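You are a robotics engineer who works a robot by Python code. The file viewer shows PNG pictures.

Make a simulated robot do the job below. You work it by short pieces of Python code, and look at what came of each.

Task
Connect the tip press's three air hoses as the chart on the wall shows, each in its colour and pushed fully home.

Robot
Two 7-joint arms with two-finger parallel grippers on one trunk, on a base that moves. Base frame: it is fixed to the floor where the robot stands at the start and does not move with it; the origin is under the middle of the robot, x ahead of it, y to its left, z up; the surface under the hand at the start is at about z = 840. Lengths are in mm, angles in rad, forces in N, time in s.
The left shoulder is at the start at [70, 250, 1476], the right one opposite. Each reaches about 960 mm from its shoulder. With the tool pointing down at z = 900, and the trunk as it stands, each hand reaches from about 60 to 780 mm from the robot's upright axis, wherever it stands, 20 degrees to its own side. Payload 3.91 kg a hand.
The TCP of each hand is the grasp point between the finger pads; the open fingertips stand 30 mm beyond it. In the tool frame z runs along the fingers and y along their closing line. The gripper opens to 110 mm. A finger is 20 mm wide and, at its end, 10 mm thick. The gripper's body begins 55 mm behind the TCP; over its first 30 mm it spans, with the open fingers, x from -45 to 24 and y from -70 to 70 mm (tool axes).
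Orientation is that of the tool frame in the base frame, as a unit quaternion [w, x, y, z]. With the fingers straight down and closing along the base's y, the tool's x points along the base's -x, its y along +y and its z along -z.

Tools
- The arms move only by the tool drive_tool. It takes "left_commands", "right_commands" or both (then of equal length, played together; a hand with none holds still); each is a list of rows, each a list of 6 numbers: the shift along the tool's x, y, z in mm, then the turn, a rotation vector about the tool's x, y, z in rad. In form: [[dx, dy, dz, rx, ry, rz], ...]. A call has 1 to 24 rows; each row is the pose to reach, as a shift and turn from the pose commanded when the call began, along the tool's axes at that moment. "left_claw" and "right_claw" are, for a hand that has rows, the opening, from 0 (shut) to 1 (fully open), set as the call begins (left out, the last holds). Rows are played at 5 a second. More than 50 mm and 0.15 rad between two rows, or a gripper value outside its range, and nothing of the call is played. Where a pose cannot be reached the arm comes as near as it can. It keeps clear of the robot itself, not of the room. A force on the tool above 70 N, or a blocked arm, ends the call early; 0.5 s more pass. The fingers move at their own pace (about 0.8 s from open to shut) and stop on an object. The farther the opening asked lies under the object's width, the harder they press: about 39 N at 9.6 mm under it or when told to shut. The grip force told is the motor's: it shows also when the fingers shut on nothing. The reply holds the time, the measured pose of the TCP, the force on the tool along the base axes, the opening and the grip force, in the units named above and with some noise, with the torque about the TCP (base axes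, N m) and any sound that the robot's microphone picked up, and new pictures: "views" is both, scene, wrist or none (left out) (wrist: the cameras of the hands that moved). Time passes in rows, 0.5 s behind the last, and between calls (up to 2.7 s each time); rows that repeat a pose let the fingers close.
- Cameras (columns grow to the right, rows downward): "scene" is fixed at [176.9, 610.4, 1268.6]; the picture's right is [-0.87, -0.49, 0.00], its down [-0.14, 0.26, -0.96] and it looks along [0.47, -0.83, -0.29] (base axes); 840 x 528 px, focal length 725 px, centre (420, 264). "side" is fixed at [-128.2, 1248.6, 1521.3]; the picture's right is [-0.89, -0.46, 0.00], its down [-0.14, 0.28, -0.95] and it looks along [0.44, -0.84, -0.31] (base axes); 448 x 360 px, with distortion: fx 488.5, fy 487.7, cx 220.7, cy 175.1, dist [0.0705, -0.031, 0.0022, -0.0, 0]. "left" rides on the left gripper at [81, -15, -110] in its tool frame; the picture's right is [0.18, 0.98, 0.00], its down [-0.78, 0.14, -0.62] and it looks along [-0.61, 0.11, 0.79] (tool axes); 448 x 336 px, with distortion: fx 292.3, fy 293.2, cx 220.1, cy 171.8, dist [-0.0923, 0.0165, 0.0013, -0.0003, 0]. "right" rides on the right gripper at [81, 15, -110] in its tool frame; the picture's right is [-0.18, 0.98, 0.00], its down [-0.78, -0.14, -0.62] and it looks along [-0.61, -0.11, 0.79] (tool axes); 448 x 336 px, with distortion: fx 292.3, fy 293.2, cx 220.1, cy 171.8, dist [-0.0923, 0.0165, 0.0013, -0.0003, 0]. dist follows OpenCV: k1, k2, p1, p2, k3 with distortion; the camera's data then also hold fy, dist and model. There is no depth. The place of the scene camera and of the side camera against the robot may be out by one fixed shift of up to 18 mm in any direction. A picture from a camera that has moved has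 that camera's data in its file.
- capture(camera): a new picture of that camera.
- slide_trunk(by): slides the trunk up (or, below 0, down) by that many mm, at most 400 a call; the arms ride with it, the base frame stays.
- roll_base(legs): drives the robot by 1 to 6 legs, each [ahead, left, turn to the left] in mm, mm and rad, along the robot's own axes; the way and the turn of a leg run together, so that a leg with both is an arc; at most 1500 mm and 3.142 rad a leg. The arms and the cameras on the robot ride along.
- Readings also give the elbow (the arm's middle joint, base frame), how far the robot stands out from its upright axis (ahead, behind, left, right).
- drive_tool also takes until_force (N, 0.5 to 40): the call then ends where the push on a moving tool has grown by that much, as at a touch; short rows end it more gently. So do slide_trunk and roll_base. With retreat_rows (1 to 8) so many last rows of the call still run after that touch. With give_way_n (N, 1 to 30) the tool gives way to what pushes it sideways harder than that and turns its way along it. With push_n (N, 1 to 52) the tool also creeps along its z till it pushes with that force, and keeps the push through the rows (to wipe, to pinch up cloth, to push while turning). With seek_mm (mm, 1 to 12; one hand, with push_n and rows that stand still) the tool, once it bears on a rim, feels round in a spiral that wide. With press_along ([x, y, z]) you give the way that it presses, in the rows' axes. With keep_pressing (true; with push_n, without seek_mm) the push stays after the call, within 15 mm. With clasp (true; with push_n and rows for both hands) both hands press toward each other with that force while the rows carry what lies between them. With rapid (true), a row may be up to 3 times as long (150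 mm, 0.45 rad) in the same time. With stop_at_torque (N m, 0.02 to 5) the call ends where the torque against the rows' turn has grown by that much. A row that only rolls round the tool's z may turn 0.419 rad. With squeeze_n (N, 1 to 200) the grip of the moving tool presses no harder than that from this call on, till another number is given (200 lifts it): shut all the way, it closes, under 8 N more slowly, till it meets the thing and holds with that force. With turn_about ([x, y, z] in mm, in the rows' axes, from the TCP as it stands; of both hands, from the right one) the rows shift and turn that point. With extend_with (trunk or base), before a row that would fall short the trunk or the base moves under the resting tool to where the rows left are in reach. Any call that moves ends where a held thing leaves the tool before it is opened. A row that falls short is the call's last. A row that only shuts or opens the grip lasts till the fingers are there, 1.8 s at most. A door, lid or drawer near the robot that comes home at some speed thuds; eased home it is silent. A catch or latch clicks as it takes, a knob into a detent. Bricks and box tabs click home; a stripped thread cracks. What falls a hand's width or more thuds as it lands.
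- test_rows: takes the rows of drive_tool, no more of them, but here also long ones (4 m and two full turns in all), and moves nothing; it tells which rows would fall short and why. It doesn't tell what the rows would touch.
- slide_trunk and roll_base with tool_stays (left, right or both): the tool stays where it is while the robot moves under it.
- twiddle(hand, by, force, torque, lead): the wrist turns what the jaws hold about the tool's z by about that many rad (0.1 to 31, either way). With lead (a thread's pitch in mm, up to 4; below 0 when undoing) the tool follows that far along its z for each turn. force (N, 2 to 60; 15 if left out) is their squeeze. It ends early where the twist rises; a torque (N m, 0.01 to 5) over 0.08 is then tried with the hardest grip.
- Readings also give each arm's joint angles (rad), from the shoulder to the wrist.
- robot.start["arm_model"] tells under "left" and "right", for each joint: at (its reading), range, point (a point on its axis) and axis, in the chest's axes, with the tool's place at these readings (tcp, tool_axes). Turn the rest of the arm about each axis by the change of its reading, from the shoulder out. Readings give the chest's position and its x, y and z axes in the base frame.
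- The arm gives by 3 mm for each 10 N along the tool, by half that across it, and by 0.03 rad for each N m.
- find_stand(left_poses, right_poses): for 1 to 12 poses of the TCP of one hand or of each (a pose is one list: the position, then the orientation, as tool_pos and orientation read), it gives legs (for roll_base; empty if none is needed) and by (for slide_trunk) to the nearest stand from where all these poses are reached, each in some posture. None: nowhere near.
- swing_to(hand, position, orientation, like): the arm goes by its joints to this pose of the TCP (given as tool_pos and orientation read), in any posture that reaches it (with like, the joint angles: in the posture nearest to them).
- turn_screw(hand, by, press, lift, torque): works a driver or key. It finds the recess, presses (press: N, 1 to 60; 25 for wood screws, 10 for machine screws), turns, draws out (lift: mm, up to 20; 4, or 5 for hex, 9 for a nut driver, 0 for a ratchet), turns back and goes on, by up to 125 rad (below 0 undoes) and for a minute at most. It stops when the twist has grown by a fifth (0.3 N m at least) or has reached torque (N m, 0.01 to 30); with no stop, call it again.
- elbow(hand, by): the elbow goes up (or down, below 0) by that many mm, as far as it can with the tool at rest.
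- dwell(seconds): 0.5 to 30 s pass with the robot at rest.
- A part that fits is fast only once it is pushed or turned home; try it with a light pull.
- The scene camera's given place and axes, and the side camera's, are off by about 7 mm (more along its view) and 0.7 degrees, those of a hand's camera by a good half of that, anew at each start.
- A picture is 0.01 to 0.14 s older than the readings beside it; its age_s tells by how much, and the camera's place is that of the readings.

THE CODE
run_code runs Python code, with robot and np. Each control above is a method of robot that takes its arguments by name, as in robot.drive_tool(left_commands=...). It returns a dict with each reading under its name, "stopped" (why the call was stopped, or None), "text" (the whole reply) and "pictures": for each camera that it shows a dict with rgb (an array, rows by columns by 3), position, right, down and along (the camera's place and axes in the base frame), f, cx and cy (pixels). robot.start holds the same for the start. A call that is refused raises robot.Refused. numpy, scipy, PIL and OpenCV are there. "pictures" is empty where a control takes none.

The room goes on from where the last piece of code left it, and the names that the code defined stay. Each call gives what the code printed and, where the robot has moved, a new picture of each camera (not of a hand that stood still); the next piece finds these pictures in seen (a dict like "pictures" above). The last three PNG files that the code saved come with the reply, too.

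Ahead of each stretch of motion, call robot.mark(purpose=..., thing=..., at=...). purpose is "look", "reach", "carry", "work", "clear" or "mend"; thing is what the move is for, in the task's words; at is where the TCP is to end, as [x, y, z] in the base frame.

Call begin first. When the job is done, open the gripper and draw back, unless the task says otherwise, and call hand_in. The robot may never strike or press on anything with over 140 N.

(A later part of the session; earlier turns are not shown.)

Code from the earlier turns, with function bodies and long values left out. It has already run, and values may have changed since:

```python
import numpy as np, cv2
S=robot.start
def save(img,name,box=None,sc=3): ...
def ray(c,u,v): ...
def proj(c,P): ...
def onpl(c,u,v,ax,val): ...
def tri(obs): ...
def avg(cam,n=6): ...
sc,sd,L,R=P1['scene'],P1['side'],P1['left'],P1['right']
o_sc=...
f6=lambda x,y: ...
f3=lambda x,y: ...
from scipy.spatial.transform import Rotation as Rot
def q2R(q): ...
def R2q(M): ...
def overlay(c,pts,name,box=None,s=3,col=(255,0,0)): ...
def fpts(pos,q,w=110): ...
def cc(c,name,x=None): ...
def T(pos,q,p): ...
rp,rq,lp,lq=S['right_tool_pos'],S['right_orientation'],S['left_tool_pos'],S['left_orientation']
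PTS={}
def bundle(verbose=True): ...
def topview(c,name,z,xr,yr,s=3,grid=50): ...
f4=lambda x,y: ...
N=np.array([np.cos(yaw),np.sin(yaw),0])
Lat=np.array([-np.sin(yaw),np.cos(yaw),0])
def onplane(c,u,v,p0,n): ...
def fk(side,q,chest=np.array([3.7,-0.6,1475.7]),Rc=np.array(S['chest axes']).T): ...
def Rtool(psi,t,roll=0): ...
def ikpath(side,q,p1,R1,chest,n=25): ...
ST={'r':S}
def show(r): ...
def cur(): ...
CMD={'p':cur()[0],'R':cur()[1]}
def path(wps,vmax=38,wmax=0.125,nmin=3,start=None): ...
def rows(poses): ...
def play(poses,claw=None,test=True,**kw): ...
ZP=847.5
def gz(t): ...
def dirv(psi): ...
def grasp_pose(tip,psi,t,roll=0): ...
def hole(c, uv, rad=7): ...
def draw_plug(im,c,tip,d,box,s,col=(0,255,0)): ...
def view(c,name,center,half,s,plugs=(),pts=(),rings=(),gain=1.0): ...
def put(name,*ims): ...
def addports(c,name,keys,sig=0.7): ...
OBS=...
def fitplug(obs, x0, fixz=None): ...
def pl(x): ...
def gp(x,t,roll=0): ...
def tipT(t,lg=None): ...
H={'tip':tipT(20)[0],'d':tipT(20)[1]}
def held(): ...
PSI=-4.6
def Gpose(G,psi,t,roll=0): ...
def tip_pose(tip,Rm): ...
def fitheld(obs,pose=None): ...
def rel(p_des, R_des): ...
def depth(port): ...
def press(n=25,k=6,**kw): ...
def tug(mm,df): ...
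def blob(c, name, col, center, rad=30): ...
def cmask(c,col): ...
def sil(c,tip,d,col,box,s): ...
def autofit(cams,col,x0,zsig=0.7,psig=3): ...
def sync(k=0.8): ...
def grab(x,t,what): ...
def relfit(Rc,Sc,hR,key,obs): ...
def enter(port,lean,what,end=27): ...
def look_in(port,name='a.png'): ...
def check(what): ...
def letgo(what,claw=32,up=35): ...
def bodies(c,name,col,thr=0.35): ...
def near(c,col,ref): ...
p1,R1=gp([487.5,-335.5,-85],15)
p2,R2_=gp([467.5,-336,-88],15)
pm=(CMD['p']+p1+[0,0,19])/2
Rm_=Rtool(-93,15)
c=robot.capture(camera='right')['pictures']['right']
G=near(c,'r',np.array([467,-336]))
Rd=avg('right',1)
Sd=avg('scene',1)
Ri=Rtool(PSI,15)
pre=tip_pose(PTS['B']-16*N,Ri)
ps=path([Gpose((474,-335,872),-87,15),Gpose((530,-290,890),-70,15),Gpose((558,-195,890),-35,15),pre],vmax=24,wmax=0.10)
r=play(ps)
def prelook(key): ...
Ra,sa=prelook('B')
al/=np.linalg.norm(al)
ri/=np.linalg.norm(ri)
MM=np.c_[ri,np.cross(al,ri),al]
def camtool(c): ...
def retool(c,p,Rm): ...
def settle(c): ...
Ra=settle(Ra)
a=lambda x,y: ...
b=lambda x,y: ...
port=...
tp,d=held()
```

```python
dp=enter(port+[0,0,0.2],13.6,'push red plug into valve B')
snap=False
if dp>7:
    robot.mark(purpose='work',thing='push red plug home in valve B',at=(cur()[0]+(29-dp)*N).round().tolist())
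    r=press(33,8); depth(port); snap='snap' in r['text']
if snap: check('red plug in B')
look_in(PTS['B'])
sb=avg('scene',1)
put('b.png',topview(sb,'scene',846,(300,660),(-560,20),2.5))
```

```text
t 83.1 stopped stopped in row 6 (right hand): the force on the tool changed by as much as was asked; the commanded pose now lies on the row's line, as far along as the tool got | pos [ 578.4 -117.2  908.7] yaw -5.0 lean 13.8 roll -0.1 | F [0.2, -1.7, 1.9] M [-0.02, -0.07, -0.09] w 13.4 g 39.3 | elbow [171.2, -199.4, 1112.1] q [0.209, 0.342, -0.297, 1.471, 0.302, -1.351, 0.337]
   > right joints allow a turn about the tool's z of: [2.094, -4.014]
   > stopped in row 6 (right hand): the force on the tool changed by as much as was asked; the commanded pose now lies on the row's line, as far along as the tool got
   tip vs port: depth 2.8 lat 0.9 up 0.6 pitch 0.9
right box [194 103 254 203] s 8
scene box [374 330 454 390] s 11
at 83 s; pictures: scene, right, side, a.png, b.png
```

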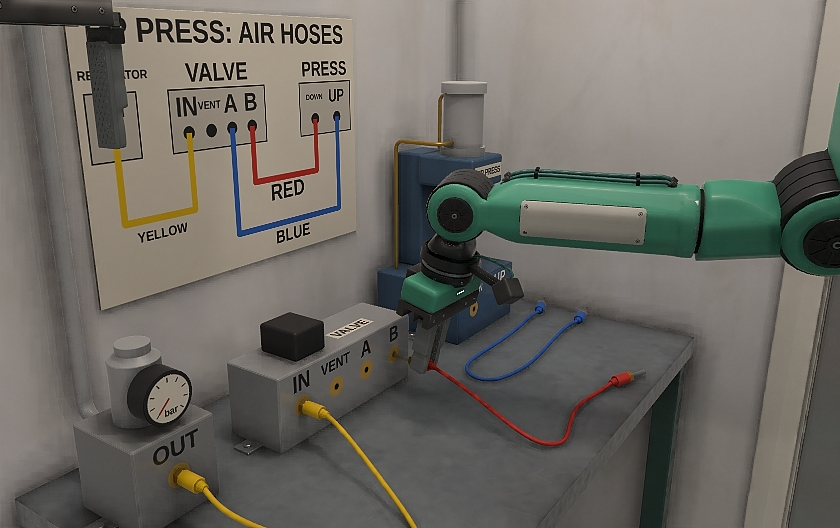

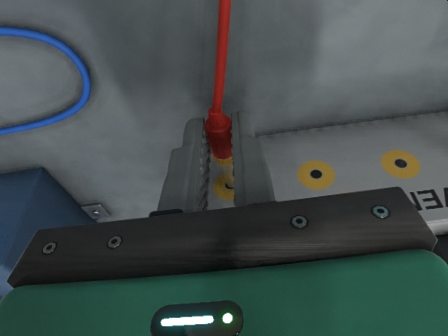

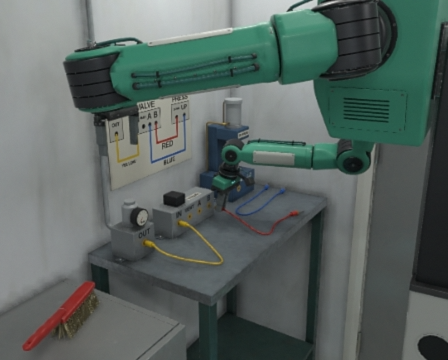

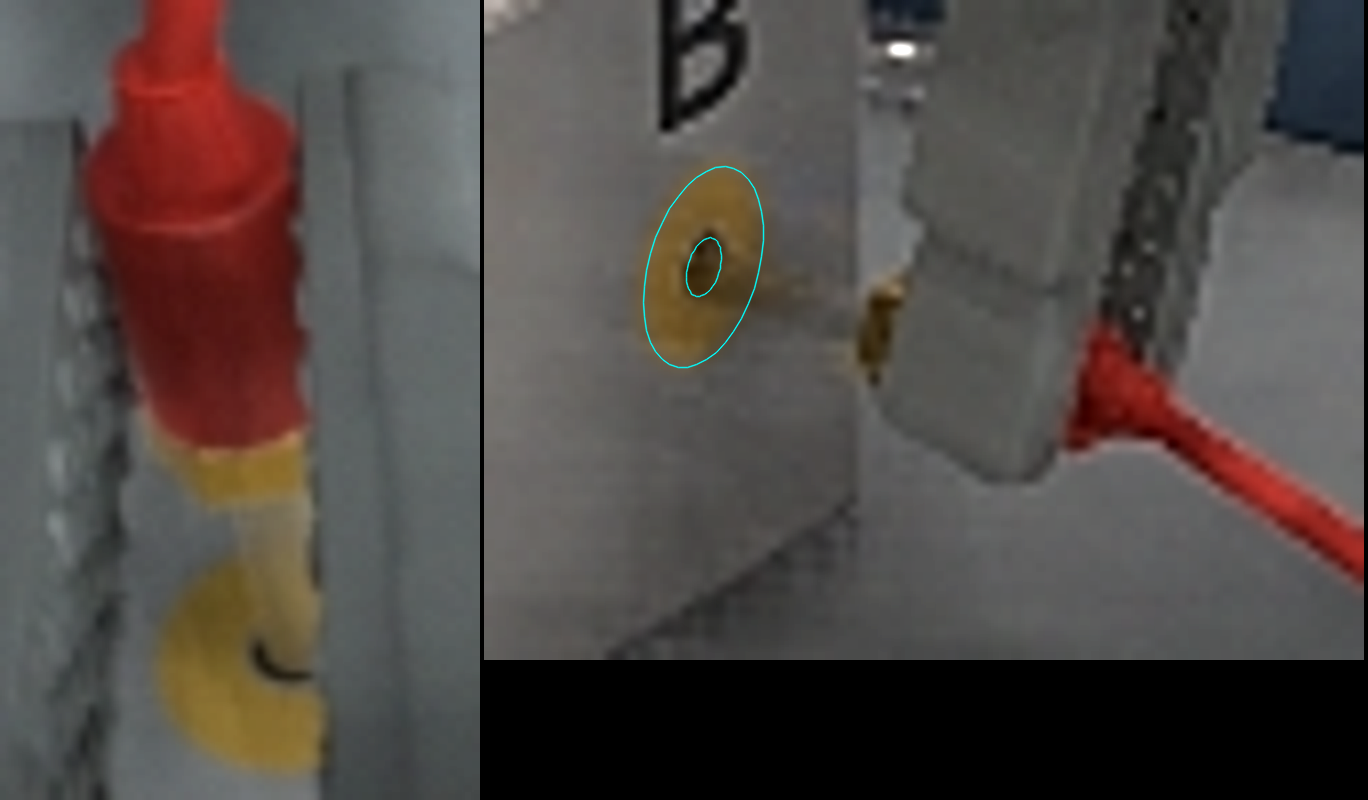

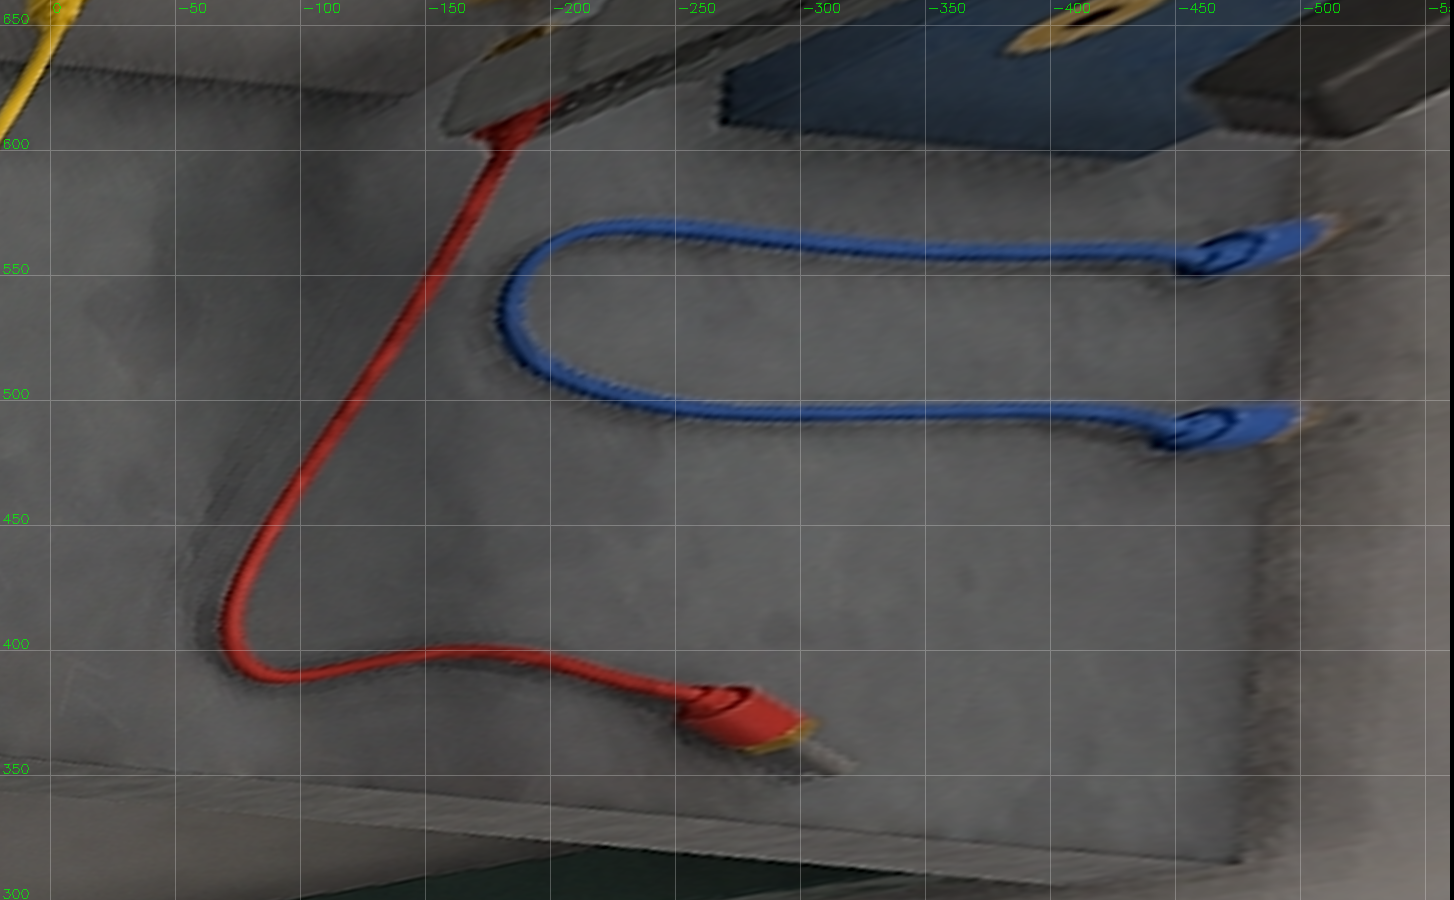

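```python
p,Rm=CMD['p'],CMD['R']; off=-0.8*Lat+np.array([0,0,0.7])
r=play([(p+off+N*s,Rm) for s in (2,6,10,14,18)],until_force=12,test=False); dp=depth(port)
snap='snap' in r['text']
if dp>7:
    robot.mark(purpose='work',thing='push red plug home in valve B',at=(cur()[0]+(29-dp)*N).round().tolist())
    r=press(33,8); depth(port); snap|='snap' in r['text']
if snap: check('red plug in B')
look_in(PTS['B'])
sb=avg('scene',1)
put('b.png',topview(sb,'scene',846,(300,660),(-560,20),2.5))
```

```text
t 84.7 stopped None | pos [ 592.5 -118.7  909.2] yaw -4.8 lean 13.6 roll -0.2 | F [-5.8, -0.6, 2.8] M [-0.01, 0.0, -0.07] w 13.4 g 38.9 | elbow [184.7, -195.0, 1112.9] q [0.251, 0.333, -0.3, 1.419, 0.309, -1.346, 0.323]
   > right joints allow a turn about the tool's z of: [2.269, -4.014]
   err [-3.78  0.74 -0.2 ] [-0.13  0.23  0.21]
   tip vs port: depth 16.9 lat 0.7 up 1.1 pitch 0.7
t 86.6 stopped None | pos [ 606.4 -120.7  910.2] yaw -4.8 lean 12.1 roll -0.3 | F [-32.3, 0.0, 8.4] M [0.0, 0.61, -0.08] w 13.5 g 39.0 | elbow [203.9, -188.9, 1119.2] q [0.309, 0.319, -0.307, 1.34, 0.319, -1.36, 0.3]
   > right joints allow a turn about the tool's z of: [2.443, -3.84]
   > heard: snap
   tip vs port: depth 30.3 lat -0.3 up 0.7 pitch -0.8
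t 87.7 stopped None | pos [ 606.3 -120.5  907.5] yaw -4.7 lean 13.0 roll -0.2 | F [-7.9, -1.2, 3.5] M [-0.07, 0.3, -0.14] w 13.4 g 39.0 | elbow [198.1, -189.3, 1115.1] q [0.286, 0.325, -0.304, 1.372, 0.312, -1.349, 0.309]
   > right joints allow a turn about the tool's z of: [2.269, -4.014]
   err [11.54 -0.74 -2.7 ] [ 0.08 -0.93  0.01]
   pull -7.8 N, hand moved -0.1
t 89.3 stopped stopped in row 4 (right hand): the force on the tool changed by as much as was asked; the commanded pose now lies on the row's line, as far along as the tool got | pos [ 604.6 -120.9  908.9] yaw -4.8 lean 14.0 roll 0.1 | F [4.2, 0.3, 1.1] M [-0.01, 0.03, -0.01] w 13.4 g 38.9 | elbow [189.6, -188.1, 1112.5] q [0.272, 0.326, -0.298, 1.389, 0.311, -1.33, 0.312]
   > right joints allow a turn about the tool's z of: [2.269, -4.014]
   > stopped in row 4 (right hand): the force on the tool changed by as much as was asked; the commanded pose now lies on the row's line, as far along as the tool got
   pull 4.2 N, hand moved -1.7
   total hand move -1.8
right box [193 102 253 202] s 8
scene box [357 324 437 384] s 11
at 89 s; pictures: scene, right, side, a.png, b.png
```

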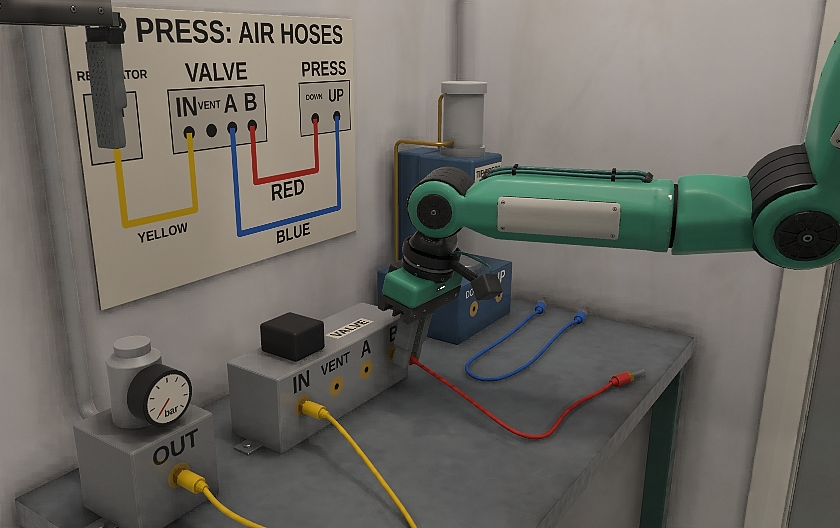

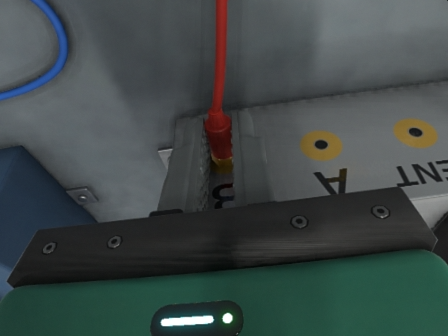

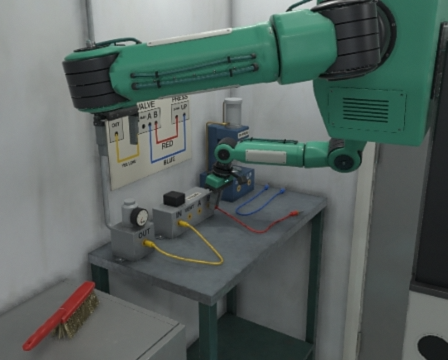

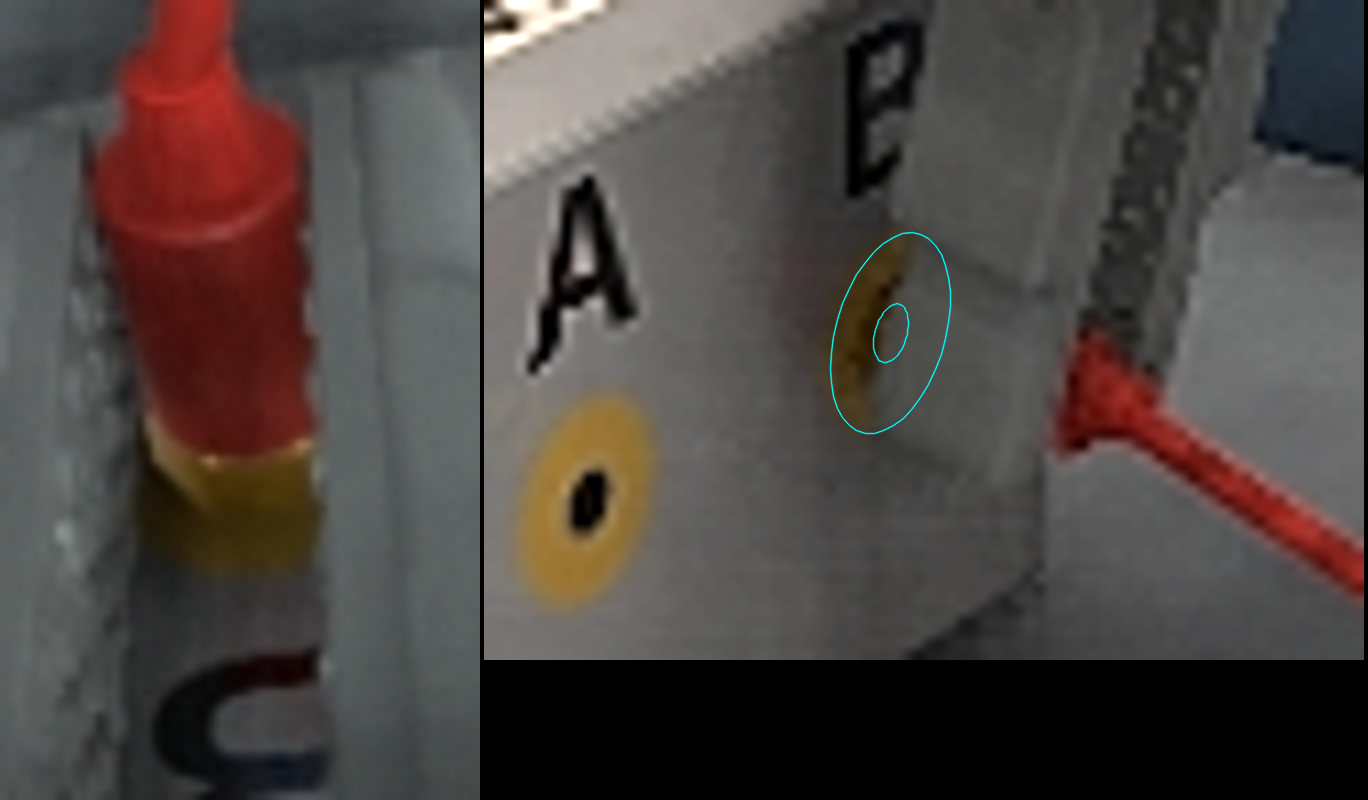

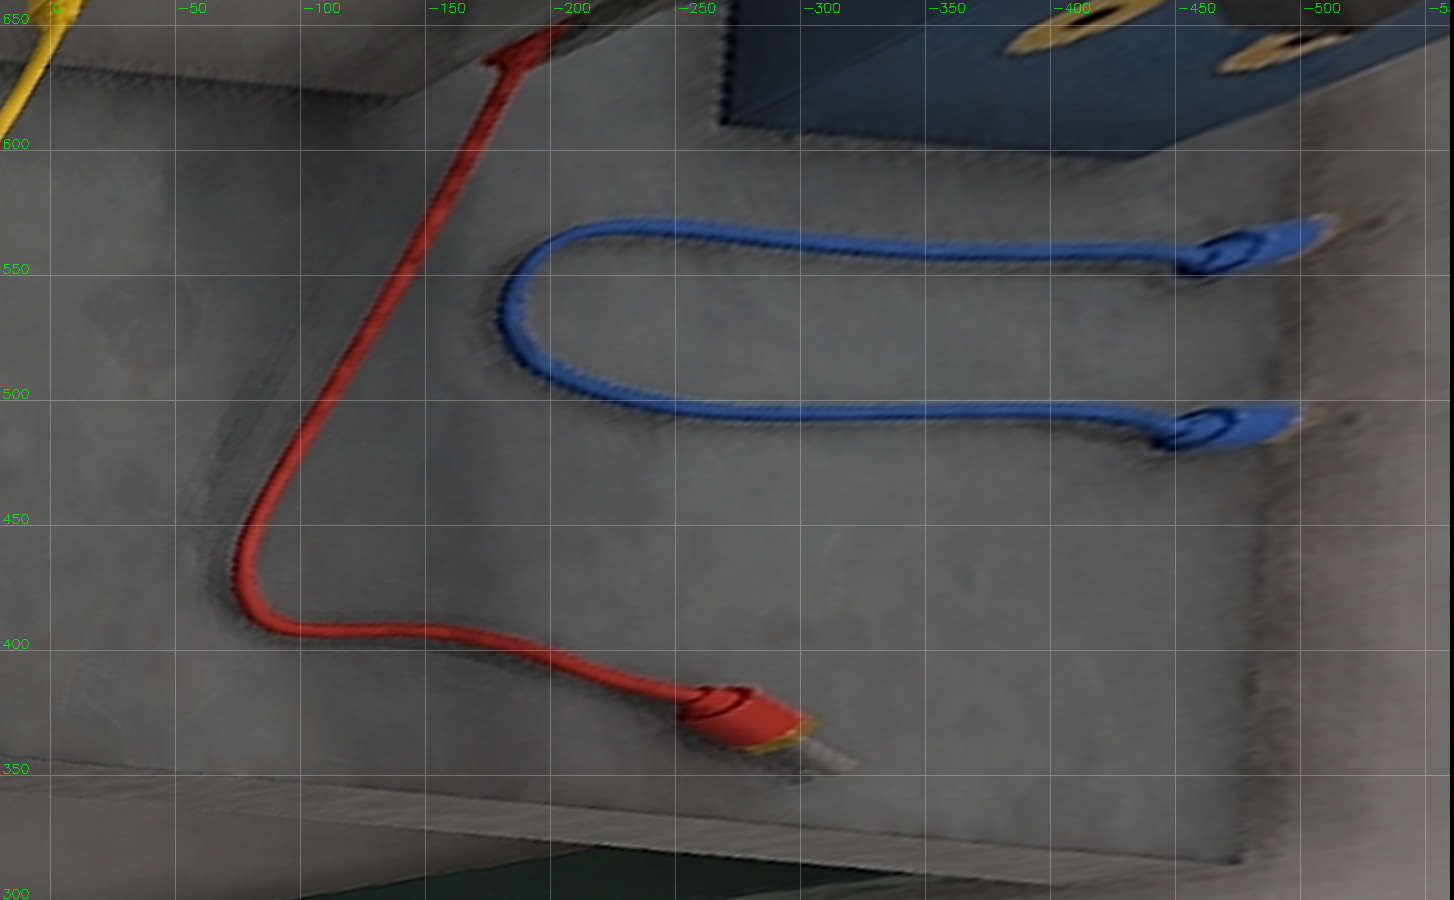

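```python
Sb=avg('scene',4)
bW=autofit([('scene',Sb)],'b',[561,-482,-82,ZP,0],0.05,0.2)
bR=autofit([('scene',Sb)],'b',[490,-473,-84,ZP,0],0.05,0.2)
put('a.png',view(Sb,'scene',(526,-480,ZP),(45,25),16,plugs=[pl(bW),pl(bR)],gain=1.6))
print(Rtool(-81,12,9)[:,2],Rtool(-81,12,-9)[:,2])
roll=9 if Rtool(-81,12,9)[0,2]>0 else -9
pg,Rg=gp([560,-482,-81],12,roll); print(pg,roll)
letgo('red plug in B',claw=28)
robot.mark(purpose='reach',thing='blue hose plug',at=pg.round().tolist())
ps=path([(np.array([548,-240,945]),Rtool(-30,14)),(np.array([538,-410,930]),Rtool(-70,13,roll*.7)),(pg-Rg[:,2]*32,Rg)],vmax=36,wmax=0.125); print(len(ps))
r=play(ps)
Rb=avg('right',1); Sb=avg('scene',1); Rb=settle(Rb)
bW=autofit([('right',Rb),('scene',Sb)],'b',[561,-482,-82,ZP,0],0.3,1)
put('b.png',view(Rb,'right',pl(bW)[0]-35*pl(bW)[1],(35,50),8,plugs=[pl(bW)],gain=1.6),view(Sb,'scene',pl(bW)[0]-35*pl(bW)[1],(25,25),16,plugs=[pl(bW)],gain=1.6))
```

```text
G [ 558.41 -470.08  847.5 ] yaw -80.0 pitch -0.0
G [ 487.95 -460.73  847.5 ] yaw -88.4 pitch -0.0
scene box [515 285 605 335] s 16
[ 0.18 -0.18 -0.97] [-0.12 -0.23 -0.97]
[ 555.28 -477.34  872.31] 9
t 91.2 stopped None | pos [ 595.8 -119.4  941.8] yaw -4.7 lean 13.9 roll 0.0 | F [0.5, 0.6, 0.3] M [0.01, -0.02, 0.01] w 28.6 g 0.1 | elbow [183.6, -197.9, 1115.7] q [0.257, 0.347, -0.286, 1.499, 0.319, -1.421, 0.332]
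   > right joints allow a turn about the tool's z of: [2.269, -4.014]
   err [-0.35  0.86 -1.06] [-0.12  0.12  0.1 ]
14
t 94.5 stopped None | pos [ 550.3 -472.4  904.7] yaw -80.8 lean 12.2 roll 8.4 | F [0.8, -0.5, 0.3] M [-0.01, 0.0, 0.04] w 28.6 g 0.2 | elbow [190.7, -257.8, 1145.1] q [0.297, 0.476, 0.316, 1.018, 0.25, -1.223, 0.949]
   > right joints allow a turn about the tool's z of: [2.967, -4.363]
   err [ 0.89 -0.86  1.47] [-0.43  0.52  0.12]
G [ 560.32 -475.42  847.17] yaw -80.9 pitch -0.4
right box [189  64 259 164] s 8
scene box [515 280 565 330] s 16
at 94 s; pictures: scene, right, side, a.png, b.png
```

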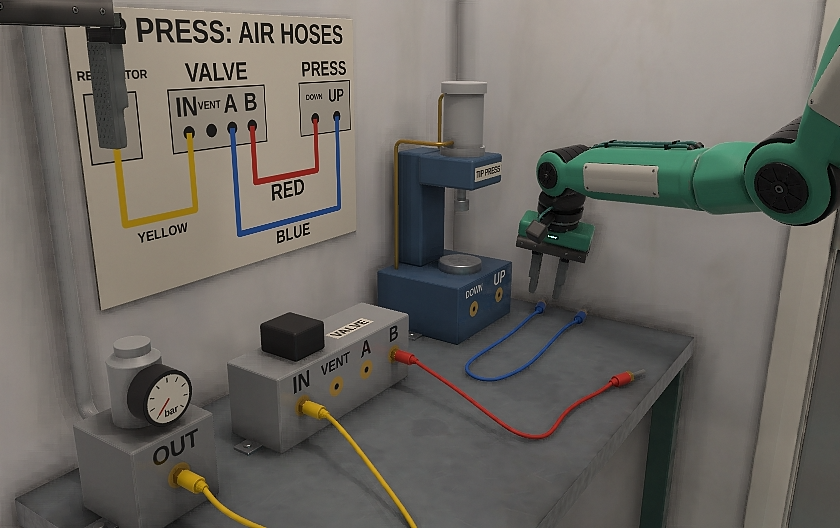

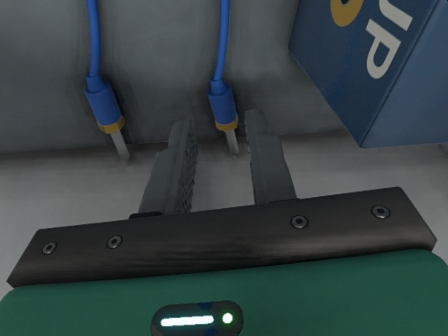

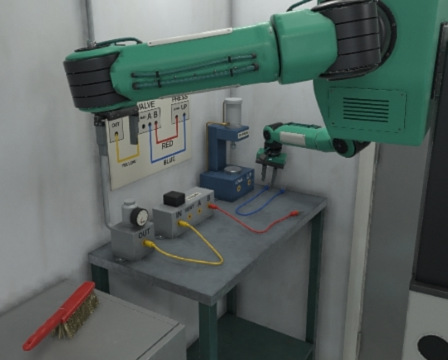

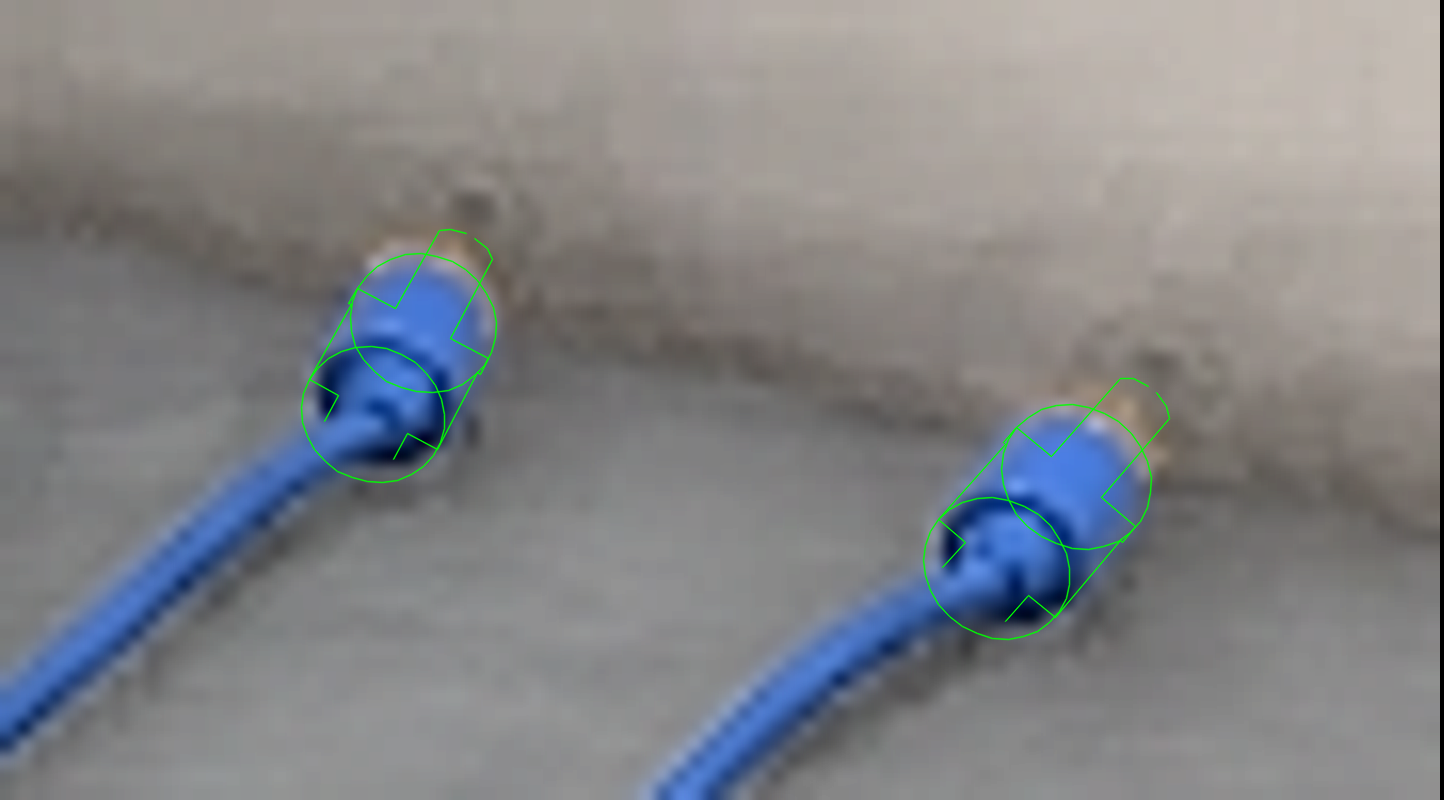

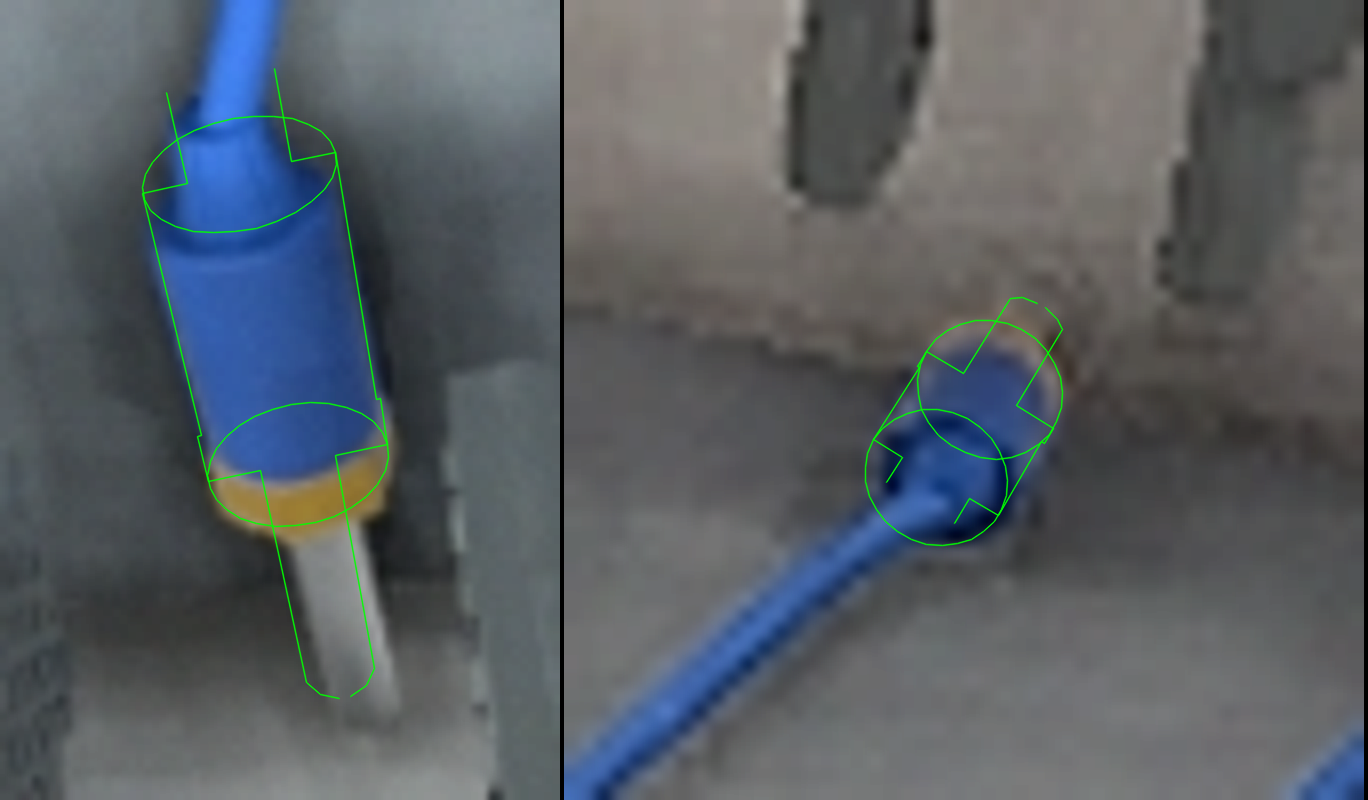

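```python
cq=cc(Rb,'right'); cs=cc(sc,'scene')
pb=onpl(cq,289.3,46.5,2,840); print('bottom corner',pb, tri([(cq,289.3,46.5),(cs,*o_sc['pressBR'])]))
pt,e=tri([(cq,360.5,147.5),(cs,330+727/4,240+86/4)]); print('top corner',pt,e)
x=[561.2,-477.4,-78.5]
for roll in (7,8,9):
    pg,Rg=gp(x,12,roll)
    # points along the rail's end, against the press base
    out=[]
    for xx in np.linspace(-24,24,13):
        for zz in (-55,-65,-75,-90):
            q=pg+Rg@np.array([xx,55,zz])-pt; dd=np.array([-(q@N),-(q@Lat),q[2]]); out.append(np.linalg.norm(np.maximum(dd,0)) if dd.max()>0 else dd.max())
    low=min((pg+Rg@np.array([10,yy,30]))[2] for yy in(-23,23))
    print(roll,'clearance %.1f'%min(out),'lowest tip %.1f'%low)
```

```text
bottom corner [ 602.98 -447.37  840.  ] (array([ 602.12, -447.46,  840.  ]), [0.8, 0.8])
top corner [ 602.43 -448.23  927.66] [0.6, 0.6]
7 clearance 3.9 lowest tip 838.4
8 clearance 5.4 lowest tip 838.1
9 clearance 6.9 lowest tip 837.7
at 94 s; pictures: none, as the robot has not moved
```

```python
sync(0.7)
pg,Rg=gp([560.5,-477.5,-78.5],12,8); pg=pg+[0,0,0.6]
robot.mark(purpose='reach',thing='blue hose plug',at=pg.round().tolist())
r=play(path([(pg-Rg[:,2]*12,Rg),(pg,Rg)],vmax=12),until_force=4)
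dz=cur()[0][2]-pg[2]; print('z above plan',dz)
ok=False
if dz<2.5:
    r=play([(CMD['p'],CMD['R'])],claw=0,test=False); H['tip'],H['d']=tipT(12); H['tip']=H['tip']+[0,0,0.6]
    ok=12<r['right_width']<16
if ok:
    Ri=Rtool(PSI,12); pre=tip_pose(PTS['UP']-16*N,Ri)
    robot.mark(purpose='carry',thing='blue hose plug to press UP',at=pre[0].round().tolist())
    ps=path([Gpose((556,-471,868),-78,12,8),Gpose((543,-442,886),-64,12,5),Gpose((536,-412,887),-33,12,1),pre],vmax=20,wmax=0.10); print(len(ps))
    r=play(ps)
    Ra,sa=prelook('UP')
```

```text
t 96.6 stopped stopped in row 5 (right hand): the force on the tool changed by as much as was asked; the commanded pose now lies on the row's line, as far along as the tool got | pos [ 557.4 -473.9  874.2] yaw -78.5 lean 11.9 roll 7.7 | F [-0.3, -0.7, 0.5] M [-0.02, 0.01, 0.02] w 28.6 g 0.3 | elbow [211.8, -254.0, 1149.6] q [0.353, 0.475, 0.288, 0.869, 0.251, -1.133, 0.89]
   > right joints allow a turn about the tool's z of: [2.793, -4.363]
   > stopped in row 5 (right hand): the force on the tool changed by as much as was asked; the commanded pose now lies on the row's line, as far along as the tool got
z above plan 1.2209556820370153
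t 97.4 stopped None | pos [ 556.5 -472.4  874.7] yaw -78.5 lean 11.9 roll 7.7 | F [-0.9, 0.4, 1.8] M [0.01, -0.03, 0.0] w 13.6 g 39.3 | elbow [210.4, -254.3, 1153.1] q [0.351, 0.475, 0.286, 0.871, 0.251, -1.133, 0.89]
   > right joints allow a turn about the tool's z of: [2.793, -4.363]
   err [-0.9  1.5  0.5] [0. 0. 0.]
16
t 101.8 stopped None | pos [ 535.6 -400.5  909. ] yaw -4.7 lean 11.9 roll 0.1 | F [0.2, 0.7, 0.3] M [-0.01, 0.02, 0.01] w 13.6 g 38.9 | elbow [136.8, -302.1, 1158.0] q [0.147, 0.623, 0.037, 1.218, 0.649, -1.239, -0.157]
   > right joints allow a turn about the tool's z of: [4.538, -3.142]
   err [-0.93 -0.38  0.31] [ 0.15  0.05 -0.11]
right box [197 104 257 224] s 9
right box [197 104 257 224] s 9
scene box [489 275 553 323] s 12
scene box [489 275 553 323] s 12
cam pose vs reading [-0.95  0.11  1.  ]
at 102 s; pictures: scene, right, side, a.png, b.png
```

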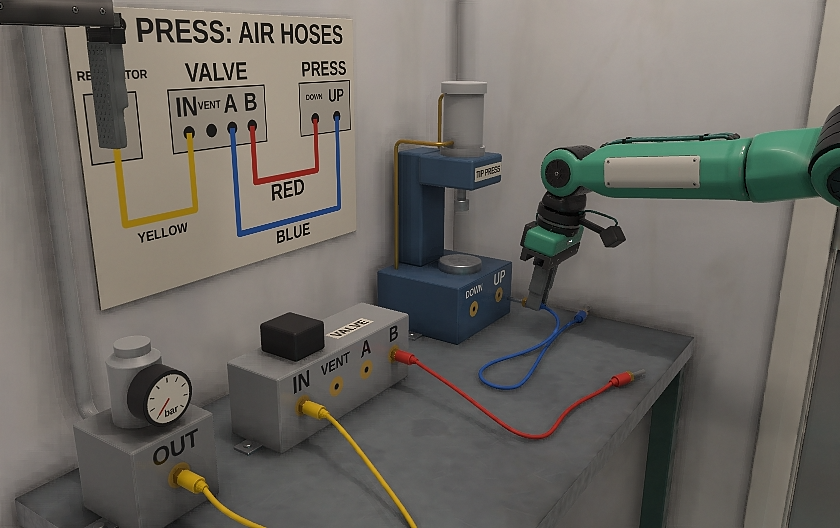

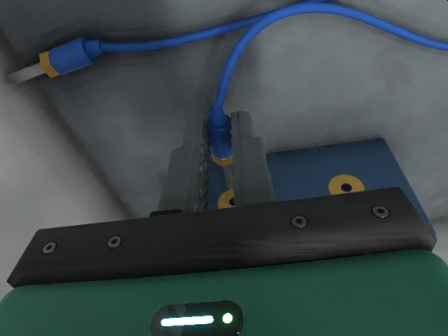

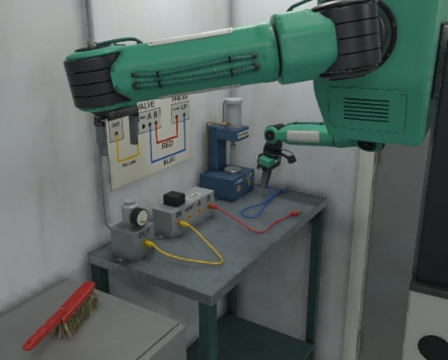

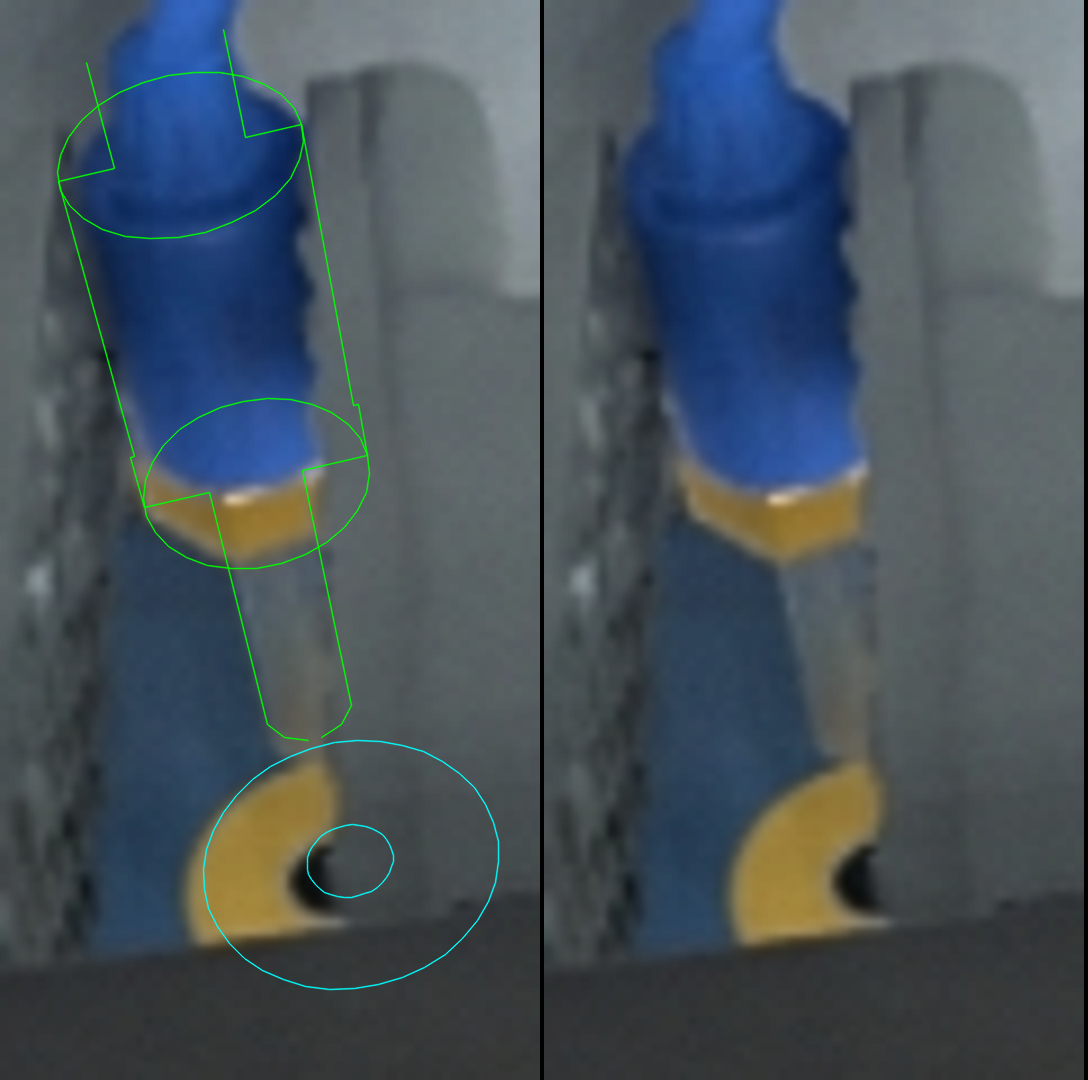

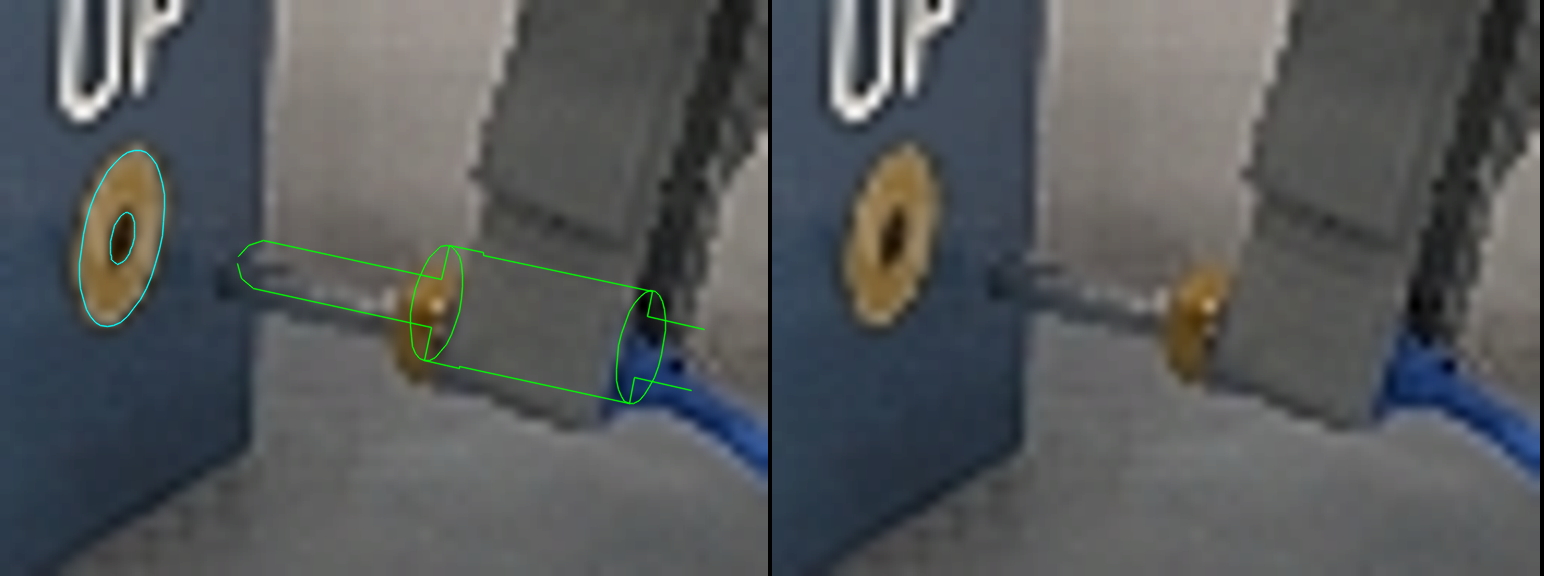

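```python
Ra=settle(Ra)
a=lambda x,y:(197+x/9,104+y/9); b=lambda x,y:(489+x/12,275+y/12)
port=relfit(Ra,sa,a(332,879),'UP',[('right',Ra,58,*a(192,158)),('right',Ra,3,*a(312,736)),('scene',sa,3,*b(240,280)),('scene',sa,29,*b(418,320)),('scene',sa,58,*b(622,368))])
tp,d=held()
put('a.png',view(Ra,'right',tp-22*d,(30,55),8,plugs=[held()],rings=[port],gain=1.4),view(sa,'scene',tp-22*d,(32,24),12,plugs=[held()],rings=[port],gain=1.4))
addports(Ra,'right',['DOWN'],0.9)
print(tri([(cc(Ra,'right'),*OBS[-1][3:5]),(cc(sa,'scene'),*hole(sc,o_sc['DOWN'],5)[:2])]),PTS['DOWN'])
put('b.png',topview(sa,'scene',843,(300,660),(-560,20),2.5))
```

```text
hole (array([ 605.9 , -407.49,  882.73]), [0.6, 0.6]) map [ 604.78 -405.61  882.98]
tip [-48.81  -0.28  37.94] lean in hand 9.9 z at x=0: 29.4 res [-0.39 -0.24  0.52 -0.72 -0.37 -1.05 -0.42 -0.6  -0.5  -0.26 -0.28]
   tip vs port: depth -15.0 lat 1.4 up -0.5 pitch 2.1
right box [197 111 257 221] s 8
scene box [487 276 551 324] s 12
DOWN [348.35 185.84] [346.47 187.68  71.59]
(array([ 612.65, -327.21,  883.1 ]), [0.6, 0.6]) [ 611.75 -325.9   883.14]
at 102 s; pictures: a.png, b.png
```

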